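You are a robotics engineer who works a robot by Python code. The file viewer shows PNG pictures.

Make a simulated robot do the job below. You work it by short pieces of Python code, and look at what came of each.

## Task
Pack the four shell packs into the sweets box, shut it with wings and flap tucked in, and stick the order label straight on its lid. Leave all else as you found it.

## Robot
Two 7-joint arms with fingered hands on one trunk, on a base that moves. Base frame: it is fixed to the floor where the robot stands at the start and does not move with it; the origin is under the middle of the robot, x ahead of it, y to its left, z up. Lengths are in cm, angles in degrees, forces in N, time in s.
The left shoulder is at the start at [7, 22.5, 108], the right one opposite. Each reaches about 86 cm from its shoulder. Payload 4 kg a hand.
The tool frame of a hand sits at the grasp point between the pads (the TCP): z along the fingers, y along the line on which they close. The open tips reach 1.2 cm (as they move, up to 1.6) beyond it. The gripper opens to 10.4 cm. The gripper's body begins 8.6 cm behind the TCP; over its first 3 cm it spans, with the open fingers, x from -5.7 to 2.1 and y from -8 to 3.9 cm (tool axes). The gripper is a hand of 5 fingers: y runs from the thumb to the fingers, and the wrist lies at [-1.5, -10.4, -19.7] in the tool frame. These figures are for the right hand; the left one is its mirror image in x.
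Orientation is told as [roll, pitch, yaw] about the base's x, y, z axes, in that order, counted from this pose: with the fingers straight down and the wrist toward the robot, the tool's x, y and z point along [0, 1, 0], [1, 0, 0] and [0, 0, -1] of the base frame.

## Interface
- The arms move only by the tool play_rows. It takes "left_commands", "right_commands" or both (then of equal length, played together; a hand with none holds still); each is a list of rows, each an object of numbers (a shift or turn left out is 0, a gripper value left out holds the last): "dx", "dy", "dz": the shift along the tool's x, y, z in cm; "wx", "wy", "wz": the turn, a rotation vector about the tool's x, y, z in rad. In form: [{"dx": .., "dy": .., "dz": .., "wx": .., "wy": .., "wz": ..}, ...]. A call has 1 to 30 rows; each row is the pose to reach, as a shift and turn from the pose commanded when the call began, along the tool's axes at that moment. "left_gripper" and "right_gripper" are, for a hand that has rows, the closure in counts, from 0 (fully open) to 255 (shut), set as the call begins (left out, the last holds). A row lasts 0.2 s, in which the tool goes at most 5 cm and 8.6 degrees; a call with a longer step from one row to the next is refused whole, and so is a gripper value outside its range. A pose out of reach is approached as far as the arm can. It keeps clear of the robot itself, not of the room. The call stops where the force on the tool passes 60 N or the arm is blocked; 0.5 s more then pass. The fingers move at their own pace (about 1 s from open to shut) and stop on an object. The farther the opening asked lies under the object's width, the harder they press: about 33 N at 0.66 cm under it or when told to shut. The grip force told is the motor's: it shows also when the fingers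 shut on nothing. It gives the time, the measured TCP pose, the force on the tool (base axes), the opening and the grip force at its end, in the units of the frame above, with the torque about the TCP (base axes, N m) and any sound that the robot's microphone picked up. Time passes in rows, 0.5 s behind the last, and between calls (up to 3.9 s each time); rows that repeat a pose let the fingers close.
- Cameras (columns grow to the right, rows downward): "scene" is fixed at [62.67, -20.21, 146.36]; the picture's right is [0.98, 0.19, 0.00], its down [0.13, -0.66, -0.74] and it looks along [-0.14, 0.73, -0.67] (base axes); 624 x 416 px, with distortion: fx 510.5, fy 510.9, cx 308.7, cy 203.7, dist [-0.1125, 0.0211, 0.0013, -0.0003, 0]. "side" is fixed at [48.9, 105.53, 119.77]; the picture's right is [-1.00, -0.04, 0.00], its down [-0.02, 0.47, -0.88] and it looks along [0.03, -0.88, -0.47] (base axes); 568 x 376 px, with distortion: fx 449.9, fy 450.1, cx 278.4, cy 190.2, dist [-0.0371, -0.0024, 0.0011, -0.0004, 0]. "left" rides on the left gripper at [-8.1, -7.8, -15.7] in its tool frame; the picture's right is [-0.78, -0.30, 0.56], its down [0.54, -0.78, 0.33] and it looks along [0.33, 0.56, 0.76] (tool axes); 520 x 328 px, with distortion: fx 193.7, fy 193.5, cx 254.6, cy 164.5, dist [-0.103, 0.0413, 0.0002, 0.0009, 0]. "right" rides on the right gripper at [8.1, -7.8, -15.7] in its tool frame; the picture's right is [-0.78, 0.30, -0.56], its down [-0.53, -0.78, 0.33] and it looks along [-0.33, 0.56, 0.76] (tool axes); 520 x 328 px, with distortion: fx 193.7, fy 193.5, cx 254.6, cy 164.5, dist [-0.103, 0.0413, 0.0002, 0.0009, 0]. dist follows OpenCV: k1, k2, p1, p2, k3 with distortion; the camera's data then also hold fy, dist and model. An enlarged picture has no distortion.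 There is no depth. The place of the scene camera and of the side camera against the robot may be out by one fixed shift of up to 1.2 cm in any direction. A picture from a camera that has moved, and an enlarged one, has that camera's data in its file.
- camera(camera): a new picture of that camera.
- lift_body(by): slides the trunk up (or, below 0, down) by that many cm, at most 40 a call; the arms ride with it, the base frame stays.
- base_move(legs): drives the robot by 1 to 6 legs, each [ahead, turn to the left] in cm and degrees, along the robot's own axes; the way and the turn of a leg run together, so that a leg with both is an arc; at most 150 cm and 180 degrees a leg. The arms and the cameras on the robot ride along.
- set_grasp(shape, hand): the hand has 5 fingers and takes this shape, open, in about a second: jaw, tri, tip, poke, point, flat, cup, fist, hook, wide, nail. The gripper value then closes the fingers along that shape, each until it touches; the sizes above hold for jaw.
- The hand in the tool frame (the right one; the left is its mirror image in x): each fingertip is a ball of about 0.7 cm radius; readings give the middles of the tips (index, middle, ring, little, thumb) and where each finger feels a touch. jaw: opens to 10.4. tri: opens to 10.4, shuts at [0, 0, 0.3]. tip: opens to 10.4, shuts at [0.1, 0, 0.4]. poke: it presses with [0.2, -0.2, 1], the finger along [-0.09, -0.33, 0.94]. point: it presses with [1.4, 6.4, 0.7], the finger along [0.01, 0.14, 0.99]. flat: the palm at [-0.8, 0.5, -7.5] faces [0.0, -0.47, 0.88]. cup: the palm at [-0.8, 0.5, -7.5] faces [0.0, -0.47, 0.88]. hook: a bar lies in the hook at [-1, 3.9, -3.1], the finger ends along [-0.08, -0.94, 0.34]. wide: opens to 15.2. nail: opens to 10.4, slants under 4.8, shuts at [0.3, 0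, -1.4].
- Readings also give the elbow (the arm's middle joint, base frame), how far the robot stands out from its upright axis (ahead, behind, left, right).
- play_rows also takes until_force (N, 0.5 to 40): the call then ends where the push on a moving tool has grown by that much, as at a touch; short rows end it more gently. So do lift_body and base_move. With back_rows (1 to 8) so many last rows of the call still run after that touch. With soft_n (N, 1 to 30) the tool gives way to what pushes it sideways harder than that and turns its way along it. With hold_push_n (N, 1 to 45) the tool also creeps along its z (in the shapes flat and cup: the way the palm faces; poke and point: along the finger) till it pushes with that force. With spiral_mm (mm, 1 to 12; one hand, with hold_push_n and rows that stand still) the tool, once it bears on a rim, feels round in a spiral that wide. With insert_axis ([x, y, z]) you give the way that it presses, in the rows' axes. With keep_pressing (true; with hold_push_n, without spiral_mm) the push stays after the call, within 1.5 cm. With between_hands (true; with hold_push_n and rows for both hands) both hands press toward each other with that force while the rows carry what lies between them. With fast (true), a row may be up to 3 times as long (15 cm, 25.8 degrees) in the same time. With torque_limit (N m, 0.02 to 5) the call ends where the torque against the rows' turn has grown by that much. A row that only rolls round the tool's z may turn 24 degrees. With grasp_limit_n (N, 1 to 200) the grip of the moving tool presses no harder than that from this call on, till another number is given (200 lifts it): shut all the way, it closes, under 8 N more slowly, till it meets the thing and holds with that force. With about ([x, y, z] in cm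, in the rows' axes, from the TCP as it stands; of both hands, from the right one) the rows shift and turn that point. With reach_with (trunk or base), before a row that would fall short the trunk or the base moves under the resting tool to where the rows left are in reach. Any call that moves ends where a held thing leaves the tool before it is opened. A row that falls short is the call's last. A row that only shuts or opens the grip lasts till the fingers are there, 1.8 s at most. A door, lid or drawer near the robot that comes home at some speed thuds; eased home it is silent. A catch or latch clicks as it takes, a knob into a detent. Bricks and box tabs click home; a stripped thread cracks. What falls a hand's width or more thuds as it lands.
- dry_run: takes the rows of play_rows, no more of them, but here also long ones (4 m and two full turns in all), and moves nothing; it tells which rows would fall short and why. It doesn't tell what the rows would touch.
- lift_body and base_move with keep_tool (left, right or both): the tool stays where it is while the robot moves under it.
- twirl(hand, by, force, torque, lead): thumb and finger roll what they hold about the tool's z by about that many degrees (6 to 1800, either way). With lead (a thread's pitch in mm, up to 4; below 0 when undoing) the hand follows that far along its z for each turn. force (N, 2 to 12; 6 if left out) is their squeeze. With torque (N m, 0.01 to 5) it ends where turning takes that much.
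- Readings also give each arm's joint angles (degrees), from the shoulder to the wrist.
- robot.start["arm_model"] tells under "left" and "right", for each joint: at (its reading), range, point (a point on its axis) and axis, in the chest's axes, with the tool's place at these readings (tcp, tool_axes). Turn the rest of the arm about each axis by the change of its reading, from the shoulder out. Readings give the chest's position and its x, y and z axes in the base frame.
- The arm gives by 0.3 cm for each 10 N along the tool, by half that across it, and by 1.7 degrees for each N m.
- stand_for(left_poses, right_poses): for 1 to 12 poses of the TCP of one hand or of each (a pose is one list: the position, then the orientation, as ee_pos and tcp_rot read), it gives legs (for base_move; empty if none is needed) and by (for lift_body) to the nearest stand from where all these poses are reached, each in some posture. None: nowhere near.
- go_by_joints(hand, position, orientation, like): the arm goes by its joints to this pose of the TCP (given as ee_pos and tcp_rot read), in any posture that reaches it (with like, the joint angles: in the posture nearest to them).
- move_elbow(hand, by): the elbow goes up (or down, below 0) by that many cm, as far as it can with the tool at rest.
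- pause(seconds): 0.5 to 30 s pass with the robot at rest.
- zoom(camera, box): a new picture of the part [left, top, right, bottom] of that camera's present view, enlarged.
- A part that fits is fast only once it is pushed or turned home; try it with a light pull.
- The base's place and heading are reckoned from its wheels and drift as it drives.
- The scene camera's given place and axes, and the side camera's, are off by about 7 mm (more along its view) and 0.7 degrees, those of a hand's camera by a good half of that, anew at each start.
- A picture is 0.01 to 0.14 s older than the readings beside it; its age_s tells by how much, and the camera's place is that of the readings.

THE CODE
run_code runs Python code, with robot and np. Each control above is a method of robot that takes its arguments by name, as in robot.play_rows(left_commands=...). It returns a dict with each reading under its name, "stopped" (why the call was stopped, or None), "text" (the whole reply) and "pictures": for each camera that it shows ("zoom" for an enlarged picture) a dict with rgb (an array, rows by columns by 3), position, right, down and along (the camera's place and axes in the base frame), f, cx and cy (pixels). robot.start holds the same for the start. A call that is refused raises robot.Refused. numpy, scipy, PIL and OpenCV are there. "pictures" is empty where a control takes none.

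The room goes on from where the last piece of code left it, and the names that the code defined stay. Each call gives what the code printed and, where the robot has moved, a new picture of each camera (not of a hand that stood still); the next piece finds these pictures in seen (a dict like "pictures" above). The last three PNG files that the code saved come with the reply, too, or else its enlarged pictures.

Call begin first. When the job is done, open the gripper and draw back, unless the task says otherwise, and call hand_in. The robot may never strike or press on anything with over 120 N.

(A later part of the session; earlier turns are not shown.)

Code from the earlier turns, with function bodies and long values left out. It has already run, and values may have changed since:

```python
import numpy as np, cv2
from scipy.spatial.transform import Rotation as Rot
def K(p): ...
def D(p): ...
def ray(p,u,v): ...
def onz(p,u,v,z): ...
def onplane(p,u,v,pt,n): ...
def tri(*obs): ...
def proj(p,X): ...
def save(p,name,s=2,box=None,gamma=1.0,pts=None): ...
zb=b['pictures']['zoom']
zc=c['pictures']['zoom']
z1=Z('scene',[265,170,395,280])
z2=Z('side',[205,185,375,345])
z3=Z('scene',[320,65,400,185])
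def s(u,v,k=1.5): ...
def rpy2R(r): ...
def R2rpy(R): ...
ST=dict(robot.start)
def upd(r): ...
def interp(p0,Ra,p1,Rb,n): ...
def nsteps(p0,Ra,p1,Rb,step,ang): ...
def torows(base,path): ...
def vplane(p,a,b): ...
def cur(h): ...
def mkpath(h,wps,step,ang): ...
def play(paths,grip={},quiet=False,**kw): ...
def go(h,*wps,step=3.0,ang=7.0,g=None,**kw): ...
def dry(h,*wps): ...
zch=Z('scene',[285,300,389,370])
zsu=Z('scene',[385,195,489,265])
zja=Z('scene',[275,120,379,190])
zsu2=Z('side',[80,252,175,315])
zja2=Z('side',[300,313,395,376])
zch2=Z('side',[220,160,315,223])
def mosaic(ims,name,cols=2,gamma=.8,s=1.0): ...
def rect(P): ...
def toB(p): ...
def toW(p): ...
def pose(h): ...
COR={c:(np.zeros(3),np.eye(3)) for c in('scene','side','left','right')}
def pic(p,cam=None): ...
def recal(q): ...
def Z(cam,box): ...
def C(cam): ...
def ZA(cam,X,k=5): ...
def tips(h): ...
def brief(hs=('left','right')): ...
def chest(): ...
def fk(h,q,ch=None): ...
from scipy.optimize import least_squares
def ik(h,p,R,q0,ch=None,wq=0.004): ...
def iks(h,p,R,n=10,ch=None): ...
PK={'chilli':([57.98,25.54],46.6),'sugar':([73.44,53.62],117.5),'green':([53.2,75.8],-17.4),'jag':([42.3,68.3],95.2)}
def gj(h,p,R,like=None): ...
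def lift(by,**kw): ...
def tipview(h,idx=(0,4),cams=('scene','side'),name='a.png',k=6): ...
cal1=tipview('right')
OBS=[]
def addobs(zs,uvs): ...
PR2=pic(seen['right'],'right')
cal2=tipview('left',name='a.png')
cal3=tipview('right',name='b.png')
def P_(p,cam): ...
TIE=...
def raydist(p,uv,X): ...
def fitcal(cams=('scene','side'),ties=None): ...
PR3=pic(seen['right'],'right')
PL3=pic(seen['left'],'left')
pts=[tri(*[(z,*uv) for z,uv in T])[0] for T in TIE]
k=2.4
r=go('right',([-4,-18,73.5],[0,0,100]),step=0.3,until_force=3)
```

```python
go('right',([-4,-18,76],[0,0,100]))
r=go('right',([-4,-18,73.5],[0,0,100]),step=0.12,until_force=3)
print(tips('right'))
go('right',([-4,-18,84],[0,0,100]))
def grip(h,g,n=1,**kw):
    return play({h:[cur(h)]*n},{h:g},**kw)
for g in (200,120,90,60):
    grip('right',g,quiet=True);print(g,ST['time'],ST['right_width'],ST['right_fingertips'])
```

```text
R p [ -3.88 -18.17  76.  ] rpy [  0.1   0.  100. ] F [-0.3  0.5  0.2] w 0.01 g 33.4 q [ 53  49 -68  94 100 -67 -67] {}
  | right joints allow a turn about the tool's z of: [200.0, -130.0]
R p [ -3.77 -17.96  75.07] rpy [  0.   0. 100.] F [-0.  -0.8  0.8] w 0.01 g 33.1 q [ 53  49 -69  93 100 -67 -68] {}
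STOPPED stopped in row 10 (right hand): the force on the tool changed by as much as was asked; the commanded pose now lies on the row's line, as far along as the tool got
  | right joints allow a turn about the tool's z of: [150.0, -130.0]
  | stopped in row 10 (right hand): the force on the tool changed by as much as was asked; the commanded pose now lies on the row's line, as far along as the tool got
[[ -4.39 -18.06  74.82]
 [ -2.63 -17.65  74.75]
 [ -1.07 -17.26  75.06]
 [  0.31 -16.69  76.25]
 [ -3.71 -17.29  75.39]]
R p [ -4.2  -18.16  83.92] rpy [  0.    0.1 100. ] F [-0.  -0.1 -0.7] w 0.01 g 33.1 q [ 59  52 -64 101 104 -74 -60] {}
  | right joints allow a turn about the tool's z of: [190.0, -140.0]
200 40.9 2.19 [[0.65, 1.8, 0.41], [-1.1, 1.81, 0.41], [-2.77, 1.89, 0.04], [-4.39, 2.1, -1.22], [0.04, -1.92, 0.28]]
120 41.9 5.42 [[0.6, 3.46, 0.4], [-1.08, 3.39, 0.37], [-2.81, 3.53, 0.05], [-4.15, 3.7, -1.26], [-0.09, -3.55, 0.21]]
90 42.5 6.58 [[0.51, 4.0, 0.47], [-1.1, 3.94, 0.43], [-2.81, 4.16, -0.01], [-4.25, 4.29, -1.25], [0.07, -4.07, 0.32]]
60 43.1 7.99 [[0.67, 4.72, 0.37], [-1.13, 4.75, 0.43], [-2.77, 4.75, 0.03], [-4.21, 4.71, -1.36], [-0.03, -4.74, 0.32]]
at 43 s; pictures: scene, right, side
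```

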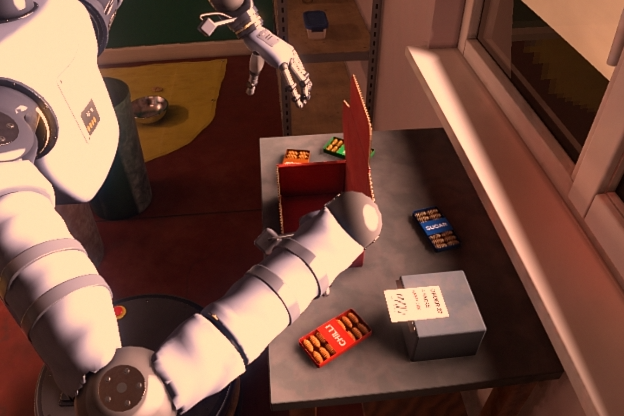

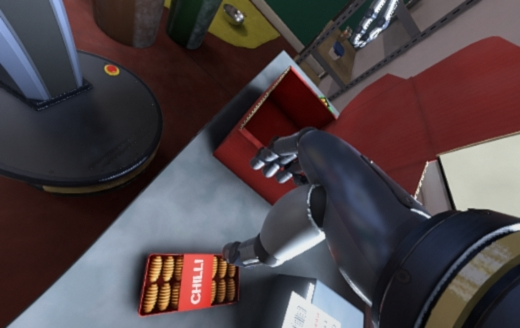

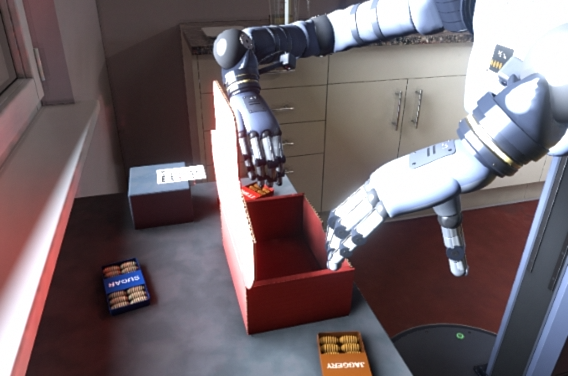

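```python
ZT=74.0;ZP=75.43
def rect(P,pr=True):
    P=np.array(P)[:,:2];c=P.mean(0);e=[P[(i+1)%4]-P[i] for i in range(4)]
    L=[float(np.linalg.norm(x)) for x in e];i=int(L[1]+L[3]>L[0]+L[2]);d=e[i]-e[i+2]
    a=np.degrees(np.arctan2(d[1],d[0]))%180
    if pr: print('c',c.round(2),'len',np.round(L,2),'long axis',round(a,1))
    return c,a
PK['chilli']=rect([onz(pic(zch,'scene'),u,v,ZP) for u,v in [(87,236),(201,380),(516,177),(392,47)]])
PK['sugar']=rect([onz(pic(zsu,'scene'),u,v,ZP) for u,v in [(162,95),(306,64),(459,277),(306,317)]])
PK['jag']=rect([onz(recal(PL3),*s(u,v,2.4),ZP) for u,v in [(654,509),(745,408),(802,458),(700,559)]])
print([onz(pic(zja,'scene'),u,v,ZP) for u,v in [(73,170),(211,179)]],[onz(pic(zja2,'side'),u-624,v,ZP) for u,v in [(727,115),(977,107)]])
print('green',[onz(pic(zja,'scene'),u,v,ZP) for u,v in [(287,166),(349,97),(593,171)]])
def RT(h,yaw,tilt=0,pitch=0):
    # tilt>0: lean the wrist toward the index side (about tool y); pitch>0: wrist rises toward the fingers' side (about tool x)
    sg=1 if h=='right' else -1
    return rpy2R([0,0,yaw])@Rot.from_euler('y',-sg*tilt,degrees=True).as_matrix()@Rot.from_euler('x',pitch,degrees=True).as_matrix()
def wrist(h,p,R): return np.array(p)+R@np.array([-1.5 if h=='right' else 1.5,-10.4,-19.7])
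print(wrist('right',[0,0,0],RT('right',90,5)),wrist('left',[0,0,0],RT('left',-90,5)),wrist('right',[0,0,0],RT('right',0,0,10)))
def tcp_for(h,c,z,yaw,off=0.4):
    sg=1 if h=='right' else -1
    return np.array([c[0],c[1],z])+rpy2R([0,0,yaw])[:,0]*off*sg
c_,a_=PK['chilli'];yw=a_+90
pg=tcp_for('right',c_,75.3,yw);Rg=RT('right',yw,5)
go('right',(pg+[0,0,8],Rg),(pg+[0,0,2.5],Rg),g=65)
go('right',(pg,Rg),step=0.5,until_force=4)
print(tips('right'))
save(Z('right',[130,70,390,234]),'a.png',2)
```

```text
c [ -1.74 -25.57] len [ 5.39 10.95  5.5  10.88] long axis 30.3
c [21.23 -2.7 ] len [ 5.52 10.7   5.59 10.86] long axis 101.9
c [-5.81 20.3 ] len [10.54  5.73 10.14  5.36] long axis 78.4
[array([-7.04, 25.6 , 75.43]), array([-1.62, 24.5 , 75.43])] [array([-3.72, 14.24, 75.43]), array([-9.19, 15.37, 75.43])]
green [array([ 1.48, 25.08, 75.43]), array([ 4.5 , 29.54, 75.43]), array([13.55, 23.61, 75.43])]
[ -0.22 -10.4   19.76] [-0.22 10.4  19.76] [-6.82 -1.5  21.21]
R p [ -2.   -25.89  77.61] rpy [ -5.2  -0.2 120.3] F [-1.   0.3 -0.9] w 7.89 g 0.1 q [ 55  51 -64  83 107 -84 -98] {}
  | right joints allow a turn about the tool's z of: [230.0, -100.0]
R p [ -2.21 -25.73  75.19] rpy [ -5.2  -0.1 120.3] F [-0.1 -0.9 -0.1] w 7.89 g 0.1 q [  53   50  -65   82  106  -82 -100] {}
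  | right joints allow a turn about the tool's z of: [190.0, -100.0]
[[ -5.01 -22.06  74.81]
 [ -3.56 -21.12  74.89]
 [ -2.23 -20.24  75.42]
 [ -1.07 -19.61  76.93]
 [  0.17 -29.63  74.89]]
at 46 s; pictures: scene, right, side, a.png
```

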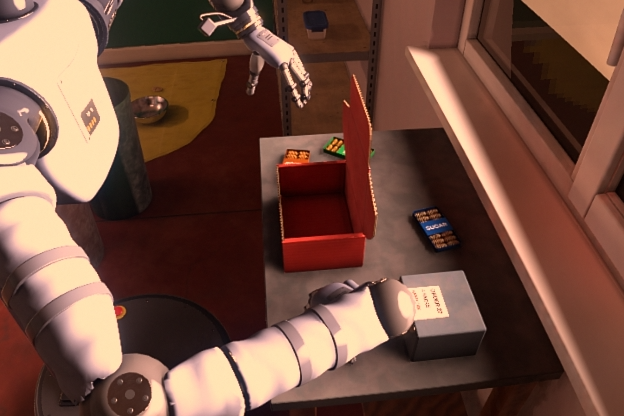

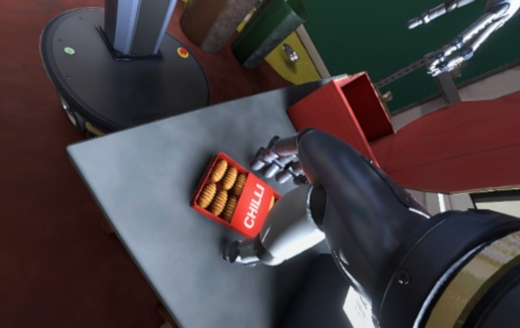

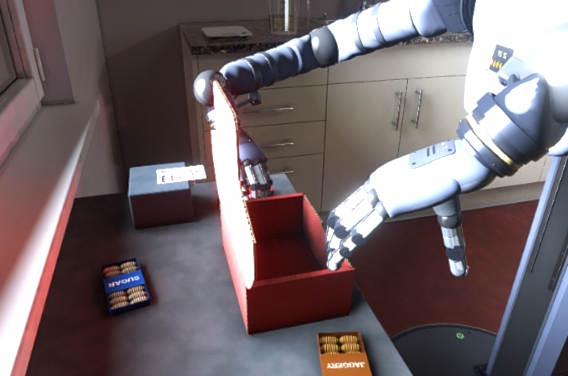

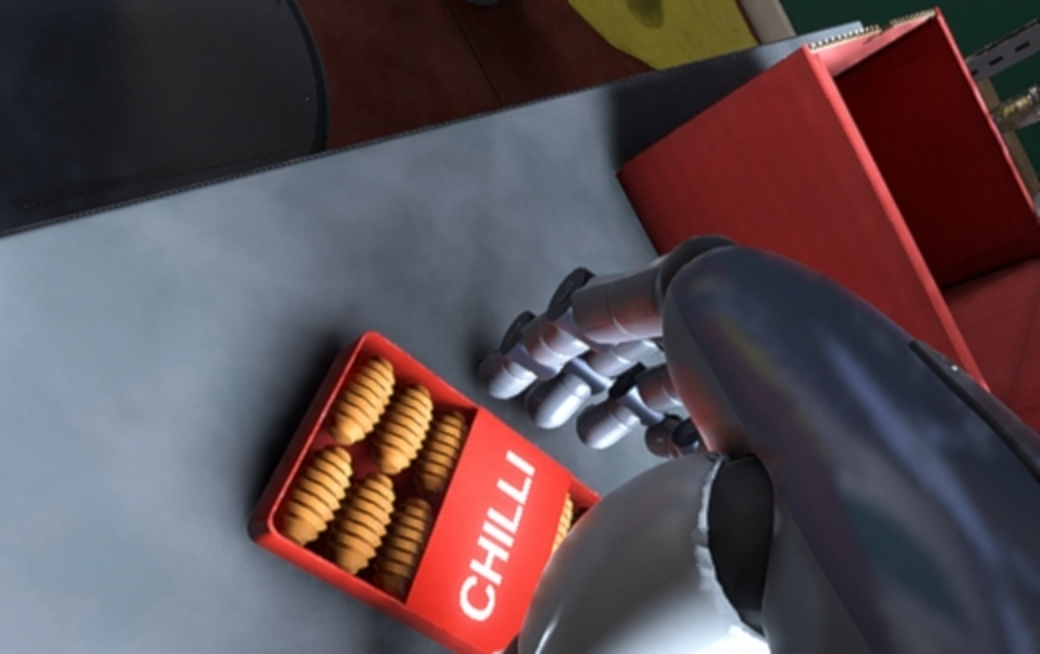

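```python
grip('right',255,n=3,grasp_limit_n=8)
grip('right',255,n=3)
print(ST['right_fingertips'])
go('right',(pg+[0,0,4],Rg),step=0.8)
print(ST['right_fingertips'])
zz=Z('right',[160,110,330,270]);save(zz,'a.png',2)
```

```text
R p [ -2.2  -25.87  75.4 ] rpy [ -5.2  -0.2 120.3] F [-0.7  0.2  1.4] w 5.25 g 7.9 q [  53   50  -65   82  106  -82 -100] {'right_touch': [[0.75, 2.96, 0.87], None, None, None, [0.03, -3.17, 0.28]]}
  | right joints allow a turn about the tool's z of: [190.0, -100.0]
R p [ -2.19 -25.9   75.36] rpy [ -5.2  -0.2 120.3] F [-0.6  0.4  0.8] w 4.94 g 8.1 q [  53   50  -65   82  106  -82 -100] {'right_touch': [[0.54, 2.59, 0.49], [-1.12, 2.55, 0.38], [-2.75, 2.41, 0.07], None, [-0.03, -3.07, 0.35]]}
  | right joints allow a turn about the tool's z of: [190.0, -100.0]
[[0.61, 2.99, 0.39], [-1.13, 2.89, 0.4], [-2.66, 2.95, -0.04], [-4.28, 2.59, -1.16], [0.0, -3.61, 0.31]]
R p [ -2.38 -25.95  79.24] rpy [ -5.3  -0.1 120.3] F [ 0.4 -0.1 -0.6] w 4.93 g 8.1 q [ 57  52 -64  86 108 -84 -96] {'right_touch': [[0.55, 2.53, 0.36], [-1.1, 2.46, 0.38], [-2.74, 2.42, 0.1], None, [0.04, -3.08, 0.28]]}
  | right joints allow a turn about the tool's z of: [230.0, -100.0]
[[0.61, 2.99, 0.39], [-1.13, 2.89, 0.4], [-2.66, 2.95, -0.04], [-4.28, 2.59, -1.16], [0.0, -3.61, 0.31]]
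at 50 s; pictures: scene, right, side, a.png
```

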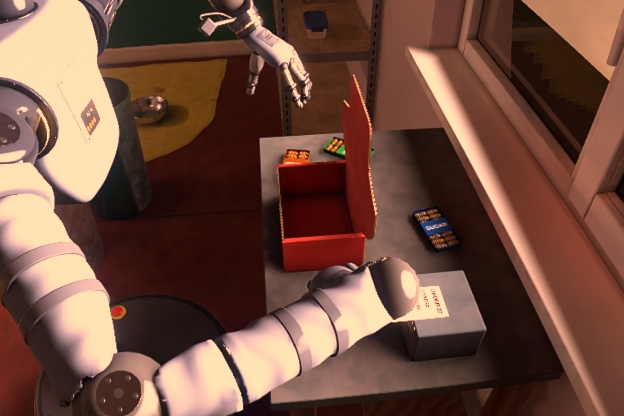

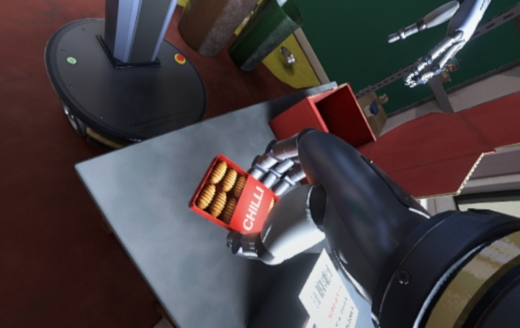

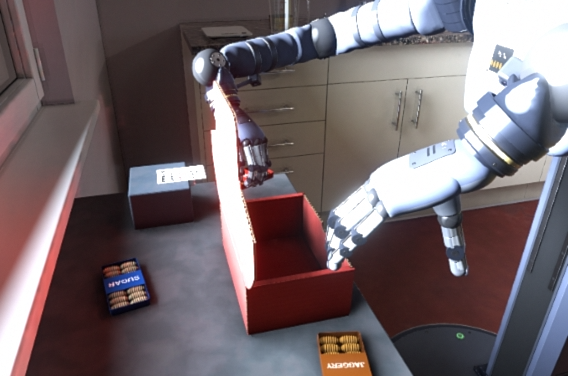

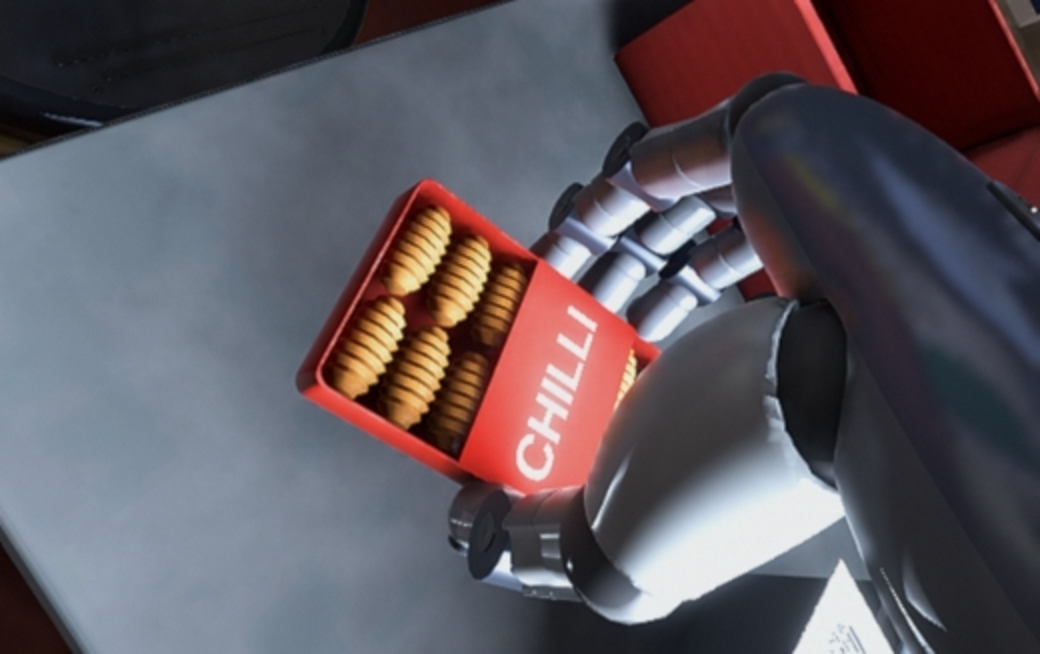

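```python
Rp=RT('right',89,5)
go('right',([-3.5,-26,87],Rg),([-4,-22,87],Rp),([-4,-3.1,87],Rp),([-2.4,-3.1,87],Rp),([-2.4,-3.1,83],Rp),step=2.0,ang=5)
save(ZA('side',[-2,-3,84],2.5),'a.png',2);save(ZA('scene',[-2,-3,84],2.5),'b.png',2)
```

```text
R p [ -3.1  -25.72  85.57] rpy [ -5.    0.  120.3] F [ 0.5  0.5 -0.1] w 2.6 g 0.1 q [ 61  55 -61  91 111 -89 -90] {}
STOPPED stopped in row 5 (right hand): the held thing left the tool; the commanded pose is now the measured one
  | right joints allow a turn about the tool's z of: [220.0, -110.0]
  | stopped in row 5 (right hand): the held thing left the tool; the commanded pose is now the measured one
at 52 s; pictures: scene, right, side, a.png, b.png
```

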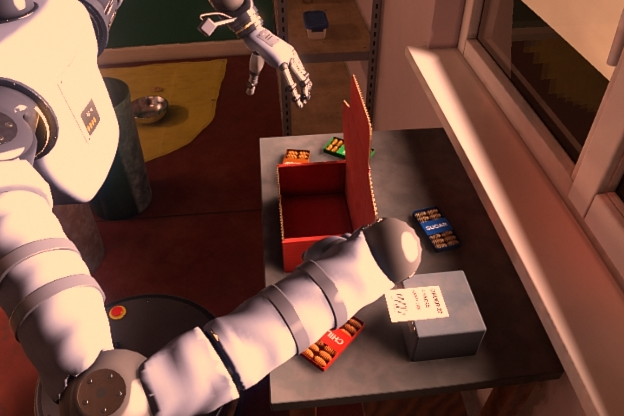

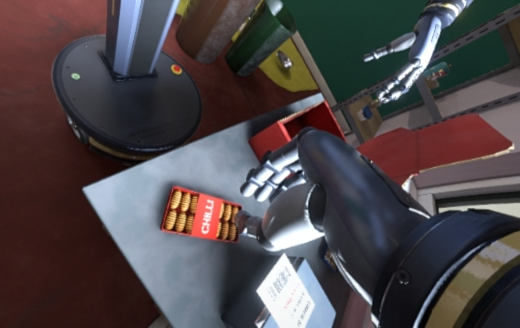

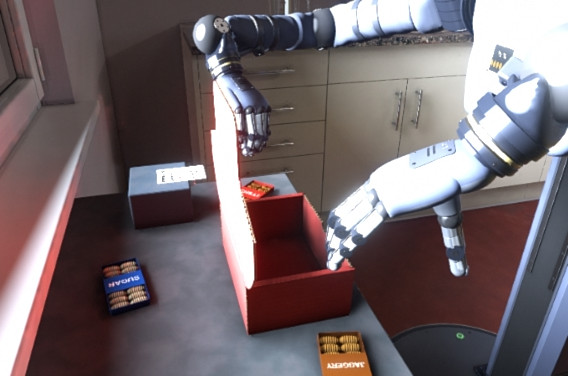

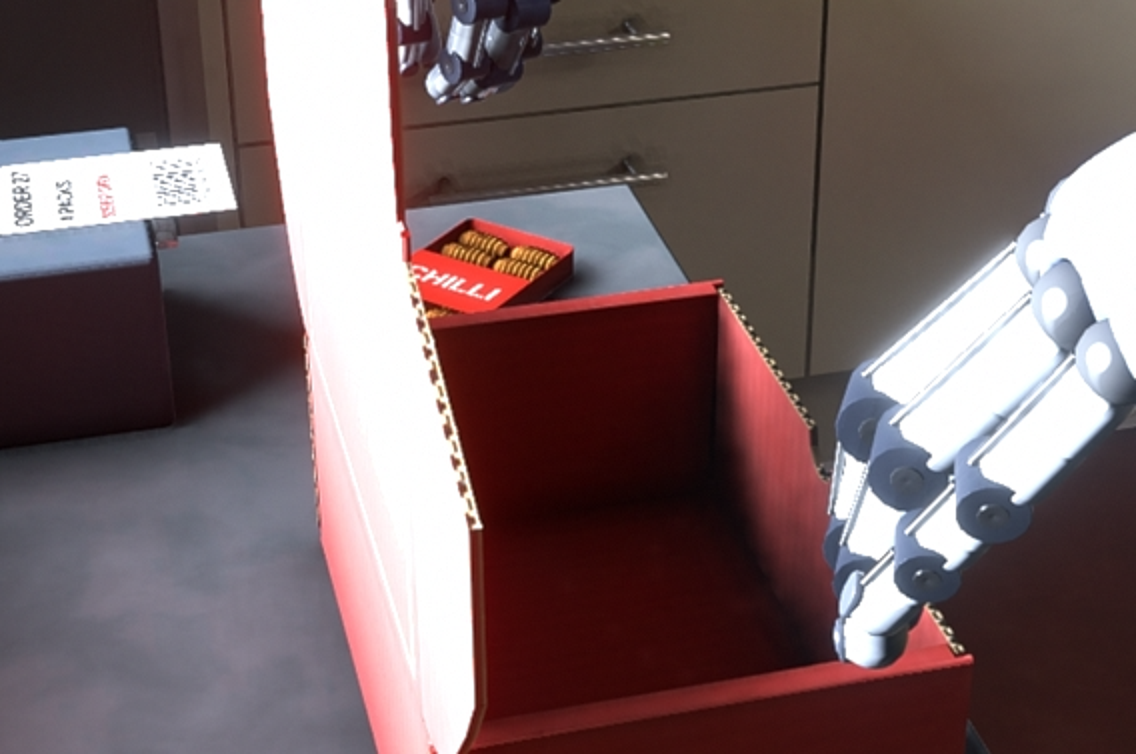

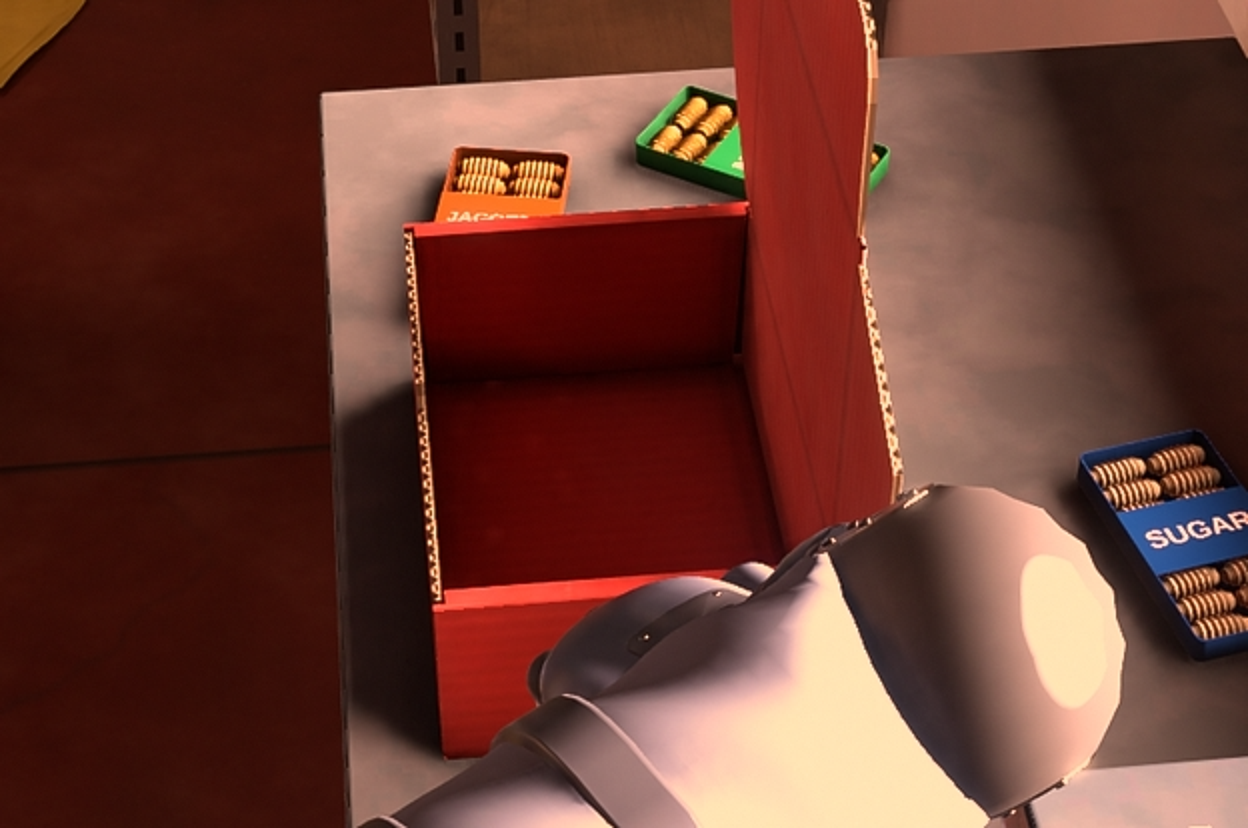

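```python
print(ST['text'])
go('right',([-6,-25,95],RT('right',90)),([-14,-38,100],RT('right',60)),g=60)
zc2=Z('scene',[290,250,510,390]);zch3=Z('scene',[285,305,389,375])
mosaic([zc,zc2,zch,zch3],'a.png')
```

```text
time: 51.6
left_ee_pos: [35.63, 68.9, 91.92]
left_tcp_rot: [-0.1, -0.1, -13.1]
left_wrist_force: [-0.6, 0.1, -1.0]
left_torque: [-0.01, -0.01, 0.01]
left_width: 10.35
left_grip_force: 0.0
left_shape: jaw
left_fingertips: [[-0.62, 5.82, 0.34], [1.08, 5.84, 0.45], [2.82, 5.94, 0.02], [4.32, 5.67, -1.92], [0.0, -5.94, 0.24]]
left_joint angles: [-32.1, 112.5, 23.0, 137.9, 67.8, -38.1, 45.1]
left_elbow: [2.47, 90.24, 122.54]
right_ee_pos: [54.88, 24.87, 85.57]
right_tcp_rot: [-5.0, 0.0, 136.9]
right_wrist_force: [0.3, 0.6, -0.1]
right_torque: [0.03, 0.02, 0.01]
right_width: 2.6
right_grip_force: 0.1
right_shape: jaw
right_fingertips: [[0.52, 1.8, 0.39], [-1.14, 2.13, 0.35], [-2.81, 2.37, -0.08], [-4.26, 1.91, -1.16], [0.01, -2.12, 0.3]]
right_joint angles: [61.0, 54.7, -61.1, 91.1, 110.7, -89.3, -89.5]
right_elbow: [40.25, -4.02, 103.19]
right joints allow a turn about the tool's z of: [220.0, -110.0]
trunk travel left (down, up): [-62.0, 32.0]
robot x, y, heading: [2.64, 35.6, 16.6]
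stands out: [58.6, 27.0, 60.5, 56.1]
chest position: [2.37, 35.3, 112.42]
chest axes: [[0.9602, 0.2793, -0.0006], [-0.2793, 0.9602, 0.0002], [0.0006, -0.0001, 1.0]]
stopped in row 5 (right hand): the held thing left the tool; the commanded pose is now the measured one
R p [-14.12 -37.94 100.03] rpy [-0.1 -0.1 59.9] F [ 0.1 -0.4  0.2] w 8.02 g 0.0 q [ 65 101 -54 118 124 -69 -44] {}
  | right joints allow a turn about the tool's z of: [110.0, -70.0]
at 55 s; pictures: scene, right, side, a.png
```

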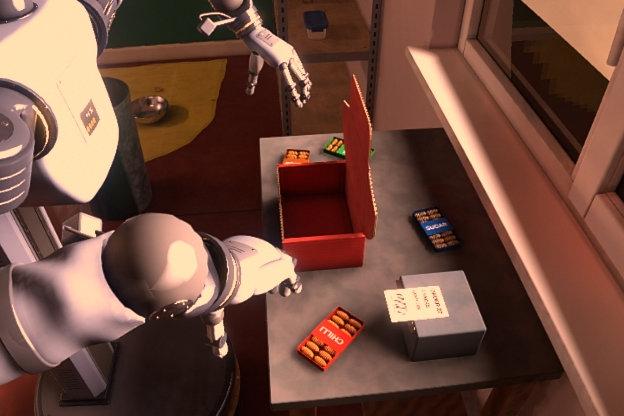

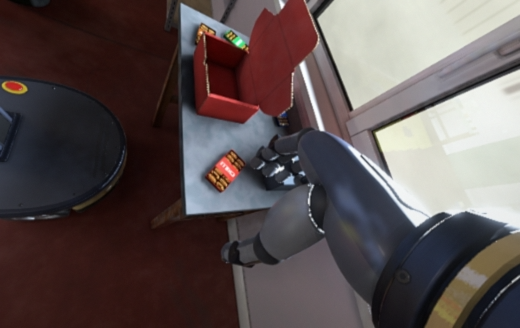

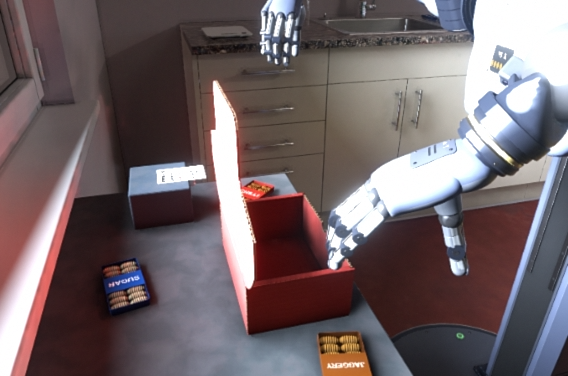

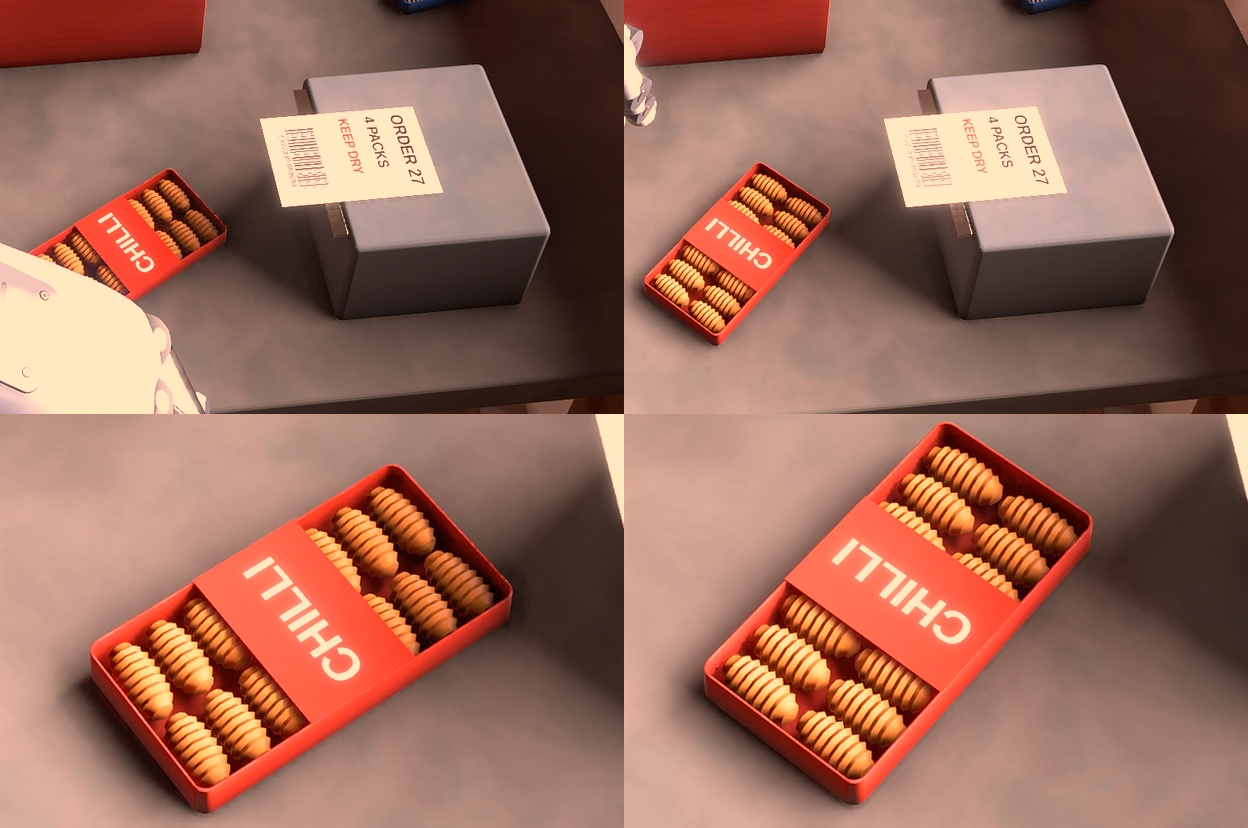

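```python
P=[onz(zch3,u-624,v-414,ZP) for u,v in [(702,672),(857,786),(1097,517),(946,419)]]
PK['chilli']=rect(P)
print('band',rect([onz(zch3,u-624,v-414,ZP) for u,v in [(785,580),(939,687),(1020,598),(868,496)]]))
print('height',onz(zch3,857-624,786-414,ZP),[onz(zch3,858-624,809-414,z) for z in (73.6,73.8,74.0)])
def pnp(p,uv,X,x0):
    def f(x):
        Y=Rot.from_euler('xyz',x[3:],degrees=True).apply(X)+x[:3]
        return (proj(p,Y)-np.array(uv)).ravel()
    so=least_squares(f,x0);return so.x,np.abs(so.fun).max()
uv=[s(424,176,2),s(312,388,2),s(540,259,2),s(460,457,2),s(637,335,2)]
X=np.array([[-5.45,2.75,0],[-5.45,-2.75,0],[-1.8,2.8,0],[-1.8,-2.8,0],[1.8,2.8,0]])
print(pnp(zz,uv,X,np.array([-2,-25.5,79.4,0,0,30.])))
```

```text
c [ -2.36 -25.58] len [ 5.41 10.96  5.4  10.96] long axis 45.0
c [ -2.39 -25.45] len [5.4  3.66 5.38 3.68] long axis 136.2
band (array([ -2.39, -25.45]), np.float64(136.15111053387662))
height [ -4.29 -31.33  75.43] [array([ -4.2, -31. ,  73.6]), array([ -4.22, -31.11,  73.8 ]), array([ -4.23, -31.22,  74.  ])]
(array([ -1.57, -25.68,  79.21,   0.09,  -2.16,  29.63]), np.float64(3.9431454306161413))
at 55 s; pictures: none, as the robot has not moved
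```

```python
def shape(h,sh):
    r=upd(robot.set_grasp(shape=sh,hand=h));return r
shape('right','tri');print(ST['right_width'],ST['right_fingertips'])
grip('right',120,n=4);print(ST['right_width'],ST['right_fingertips'])
save(ZA('scene',pose('right')[0]+[0,0,3],2.5),'a.png',1.5)
```

```text
9.38 [[0.74, 5.83, 0.32], [-0.84, 5.95, 0.39], [-2.56, -0.72, -5.05], [-3.62, -0.87, -5.74], [-0.03, -5.82, 0.07]]
R p [-14.08 -37.93 100.  ] rpy [-0.1  0.  60. ] F [-0.4 -0.1 -0.6] w 5.49 g 0.0 q [ 65 101 -54 118 124 -70 -44] {}
  | right joints allow a turn about the tool's z of: [110.0, -70.0]
5.49 [[0.78, 3.53, 0.36], [-0.89, 3.36, 0.41], [-2.54, -0.68, -5.45], [-3.57, -0.82, -6.11], [0.08, -3.42, 0.26]]
at 58 s; pictures: scene, right, side, a.png
```

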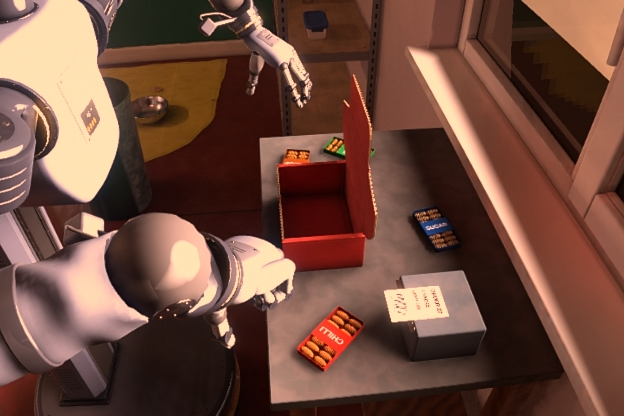

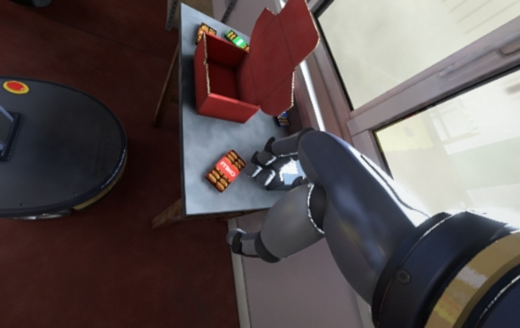

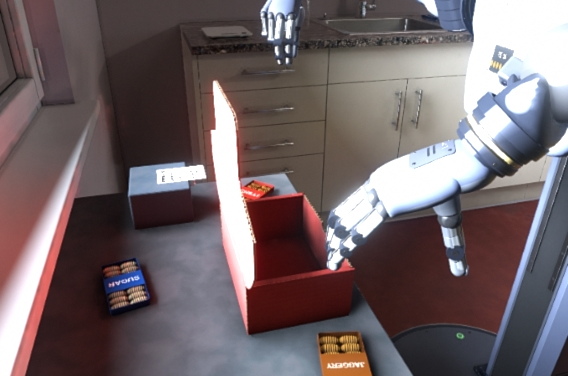

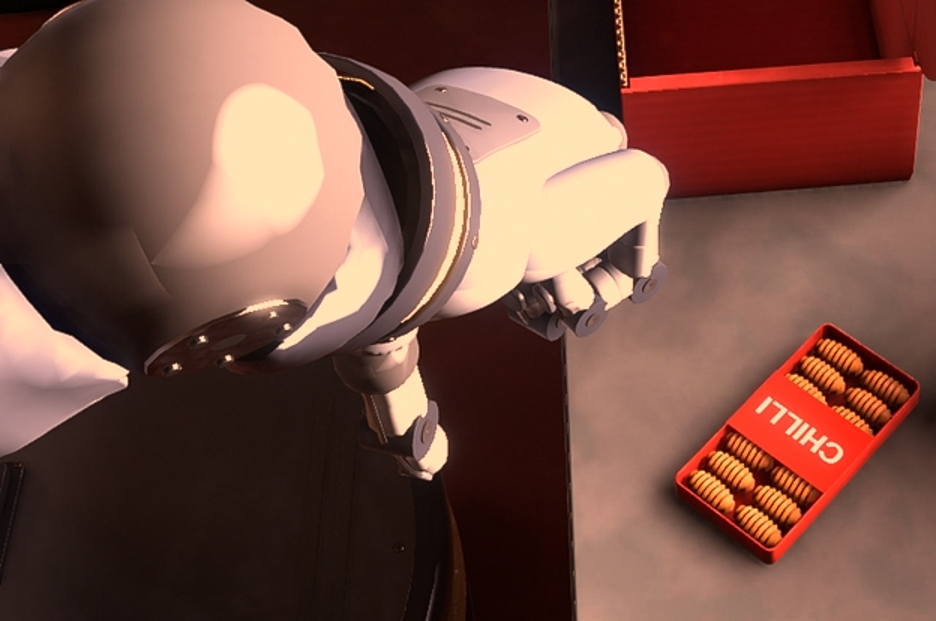

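```python
c_,a_=PK['chilli'];yw=a_+90
pg=tcp_for('right',c_,75.15,yw,0);Rg=RT('right',yw,0)
go('right',([-6,-26,94],RT('right',100)),(pg+[0,0,10],Rg),(pg+[0,0,2.5],Rg),g=70)
go('right',(pg+[0,0,.6],Rg),step=0.5,until_force=4)
go('right',(pg-[0,0,.5],Rg),step=0.1,until_force=2.5)
print(tips('right'))
grip('right',255,n=6,grasp_limit_n=12)
print(ST['right_fingertips']);pg=cur('right')[0]
BX=[170,120,320,270]
m0=Z('right',BX)
go('right',(pg+[0,0,1.0],Rg),step=0.3)
m1=Z('right',BX)
upd(robot.pause(seconds=6));brief(['right']);print(ST['right_fingertips'])
m2=Z('right',BX)
mosaic([m0,m1,m2],'a.png')
```

```text
R p [ -2.39 -25.71  77.69] rpy [  0.    0.  134.9] F [-0.5  0.3 -0.2] w 7.73 g 0.1 q [  59   44  -66   77  104  -97 -106] {}
  | right joints allow a turn about the tool's z of: [240.0, -90.0]
R p [ -2.36 -25.64  75.65] rpy [  0.    0.  134.8] F [ 0.5  0.4 -0.1] w 7.73 g 0.0 q [  58   43  -67   75  103  -95 -108] {}
  | right joints allow a turn about the tool's z of: [250.0, -90.0]
R p [ -2.41 -25.8   75.19] rpy [ -0.1  -0.1 134.8] F [0.2 0.1 0.9] w 7.75 g 0.1 q [  57   43  -67   74  103  -95 -108] {'right_touch': [None, [-1.35, 4.6, 1.29], None, None, None]}
STOPPED stopped in row 8 (right hand): the force on the tool changed by as much as was asked; the commanded pose now lies on the row's line, as far along as the tool got
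  | right joints allow a turn about the tool's z of: [250.0, -80.0]
  | stopped in row 8 (right hand): the force on the tool changed by as much as was asked; the commanded pose now lies on the row's line, as far along as the tool got
[[ -6.21 -23.2   74.81]
 [ -4.94 -22.02  74.79]
 [ -0.13 -24.5   80.64]
 [  0.7  -23.88  81.3 ]
 [  0.8  -29.1   74.91]]
R p [ -2.4  -25.79  75.2 ] rpy [  0.    0.  134.8] F [ 0.5  0.8 -0.3] w 4.9 g 12.4 q [  57   43  -67   74  103  -95 -108] {'right_touch': [[0.94, 2.68, 0.51], [-0.87, 2.6, 0.39], None, None, [-0.04, -2.91, 0.27]]}
  | right joints allow a turn about the tool's z of: [250.0, -80.0]
[[0.88, 3.13, 0.35], [-0.84, 3.09, 0.45], [-2.49, -0.65, -6.26], [-3.64, -0.72, -6.72], [0.02, -3.52, 0.3]]
R p [ -2.35 -25.51  76.24] rpy [  0.   -0.1 135.3] F [0.3 0.3 0.4] w 4.9 g 11.3 q [  58   43  -66   75  103  -96 -107] {'right_touch': [[0.81, 2.58, 0.39], [-0.86, 2.64, 0.38], None, None, [0.01, -3.0, 0.31]]}
  | right joints allow a turn about the tool's z of: [250.0, -90.0]
R p [ -2.35 -25.51  76.21] rpy [  0.1  -0.1 135.4] F [ 0.8  0.2 -0.2] w 4.89 g 12.0 q [  58   43  -66   75  103  -96 -107] {'right_touch': [[0.89, 2.55, 0.41], [-0.93, 2.62, 0.43], None, None, [0.07, -3.0, 0.29]]}
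[[0.88, 3.13, 0.35], [-0.84, 3.09, 0.45], [-2.54, -0.44, -6.55], [-3.71, -0.6, -7.03], [0.07, -3.44, 0.29]]
at 74 s; pictures: scene, right, side, a.png
```

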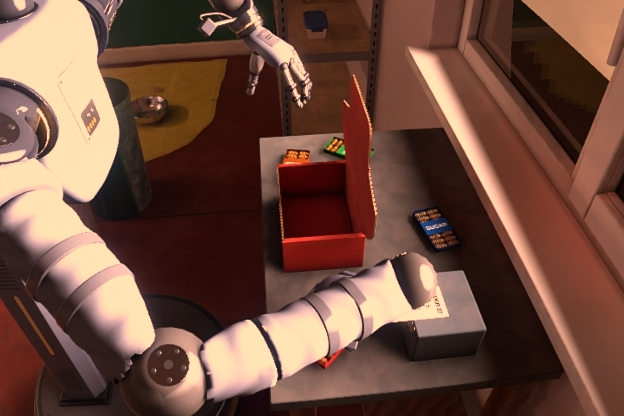

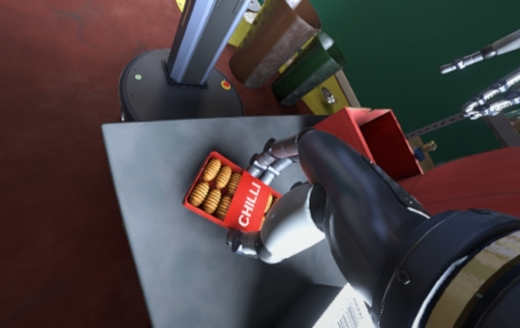

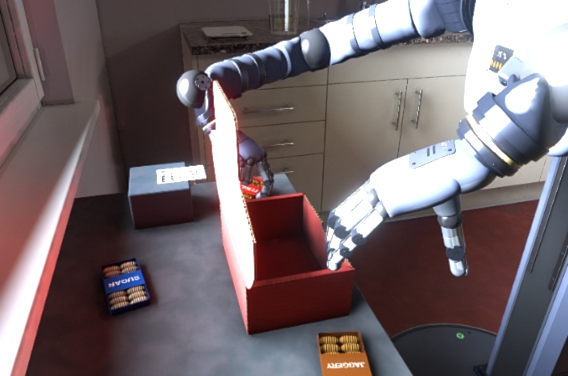

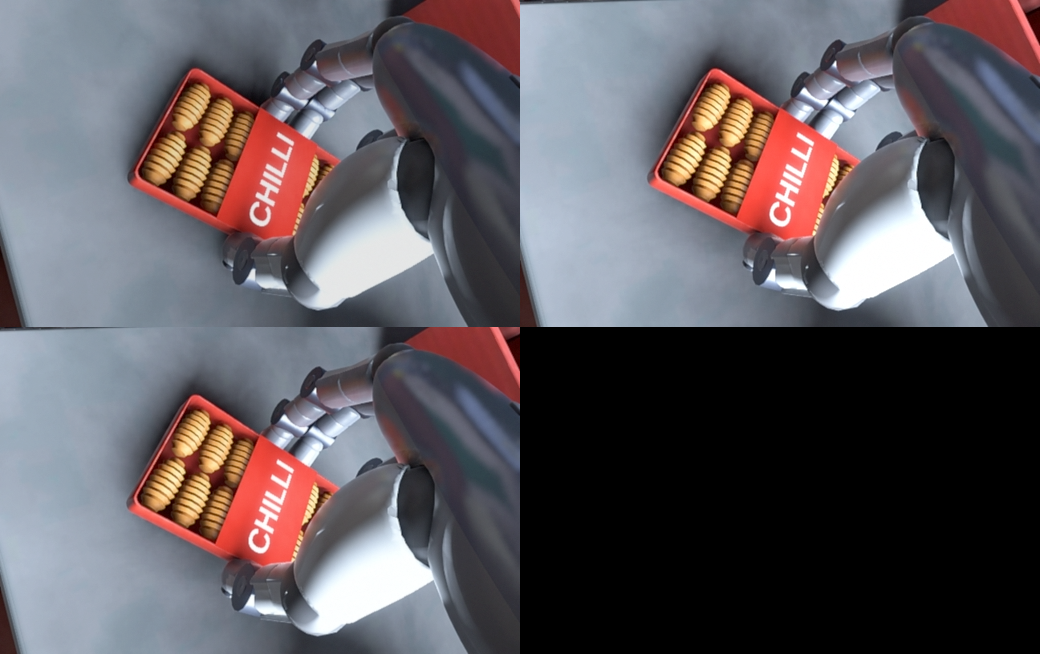

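```python
Rp=RT('right',90.5,0)
r=go('right',([-3,-24,76.5],RT('right',110)),([-3.5,-21,76.8],Rp),step=1,ang=4)
m3=Z('right',BX)
if not r['stopped']:
    r=go('right',([-3.5,-21,85],Rp),step=0.8)
    m4=Z('right',BX);mosaic([m2,m3,m4],'a.png')
```

```text
R p [ -3.25 -20.86  77.  ] rpy [-0.1 -0.2 91.1] F [ 0.1  0.3 -0.1] w 4.85 g 11.9 q [ 49  53 -62  96  99 -66 -61] {'right_touch': [[0.91, 2.61, 0.41], [-0.88, 2.64, 0.31], None, None, [0.02, -2.9, 0.29]]}
  | right joints allow a turn about the tool's z of: [140.0, -140.0]
R p [ -3.73 -20.87  84.86] rpy [ 0.1  0.1 90.3] F [ 0.   0.  -0.6] w 4.85 g 12.2 q [ 55  56 -58 103 101 -72 -53] {'right_touch': [[0.88, 2.58, 0.41], [-1.03, 2.57, 0.49], None, None, [0.15, -2.89, 0.3]]}
  | right joints allow a turn about the tool's z of: [190.0, -140.0]
at 80 s; pictures: scene, right, side, a.png
```

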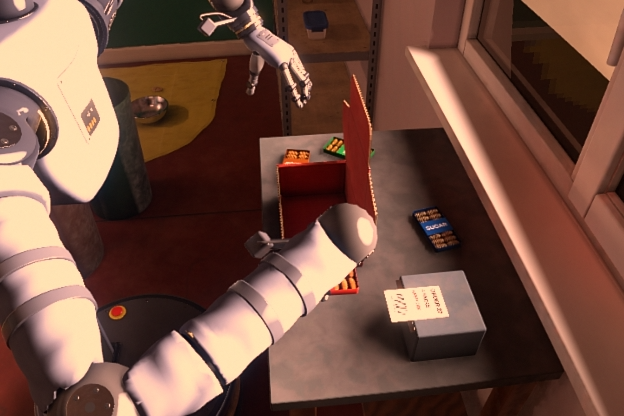

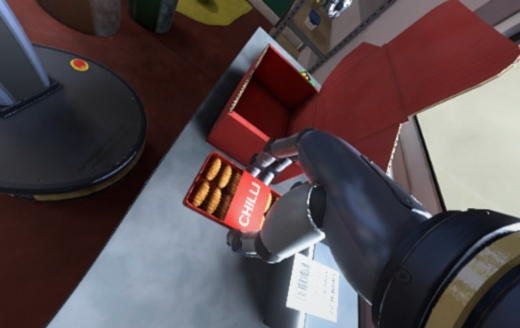

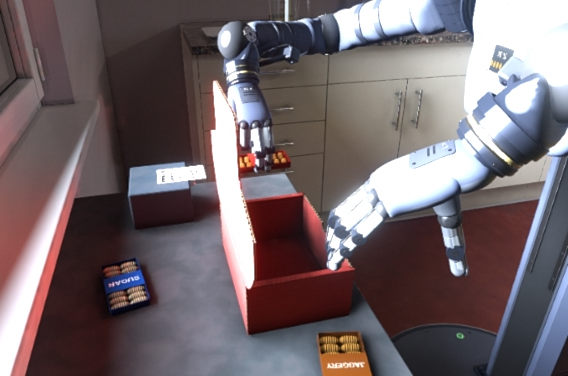

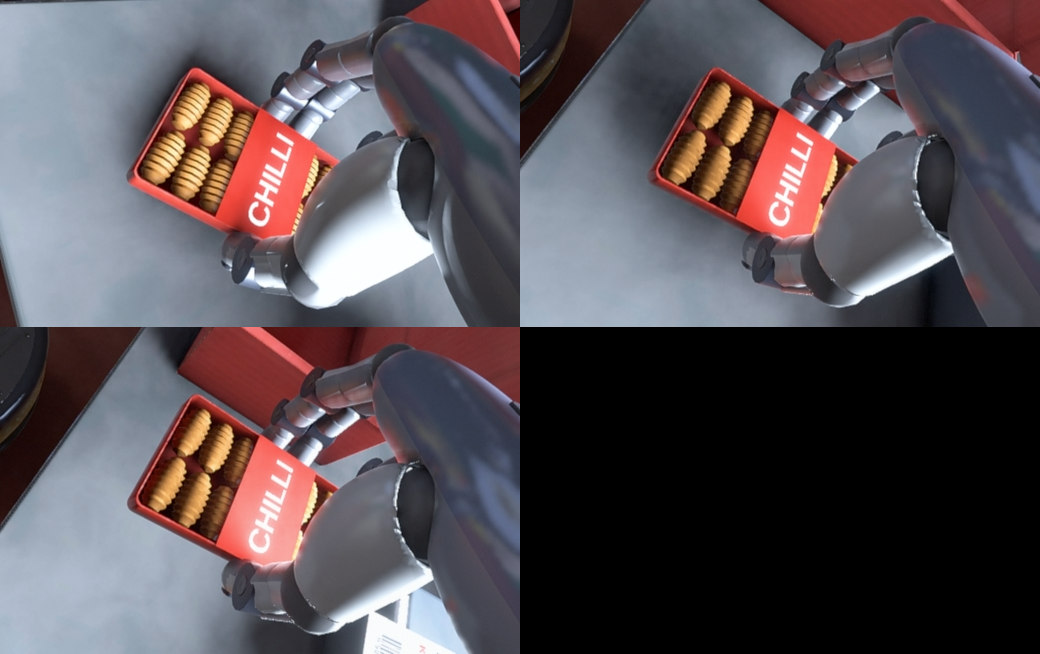

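```python
r=go('right',([-3,-3.2,85],Rp),([-2.1,-3.2,85],Rp),step=1.2)
if not r['stopped']: r=go('right',([-2.1,-3.2,80],Rp),step=0.6,until_force=3)
save(ZA('side',[-2,-3,84],2.5),'a.png',2);save(Z('right',[130,60,390,290]),'b.png',2,gamma=.7)
```

```text
R p [-2.21 -3.11 84.6 ] rpy [ 0.1  0.2 90.3] F [-0.1  0.1  0. ] w 4.82 g 12.2 q [ 62  31 -66  98  86 -69 -32] {'right_touch': [[0.96, 2.56, 0.34], [-0.9, 2.52, 0.43], None, None, [0.05, -2.92, 0.25]]}
  | right joints allow a turn about the tool's z of: [180.0, -150.0]
R p [-2.05 -3.31 80.07] rpy [ 0.1  0.1 90.3] F [ 1.   0.  -0.2] w 4.93 g 12.3 q [ 58  31 -69  95  84 -65 -36] {'right_touch': [[0.84, 2.46, 0.38], [-0.87, 2.47, 0.23], None, None, [-0.02, -3.04, 0.23]]}
  | right joints allow a turn about the tool's z of: [120.0, -150.0]
at 86 s; pictures: scene, right, side, a.png, b.png
```

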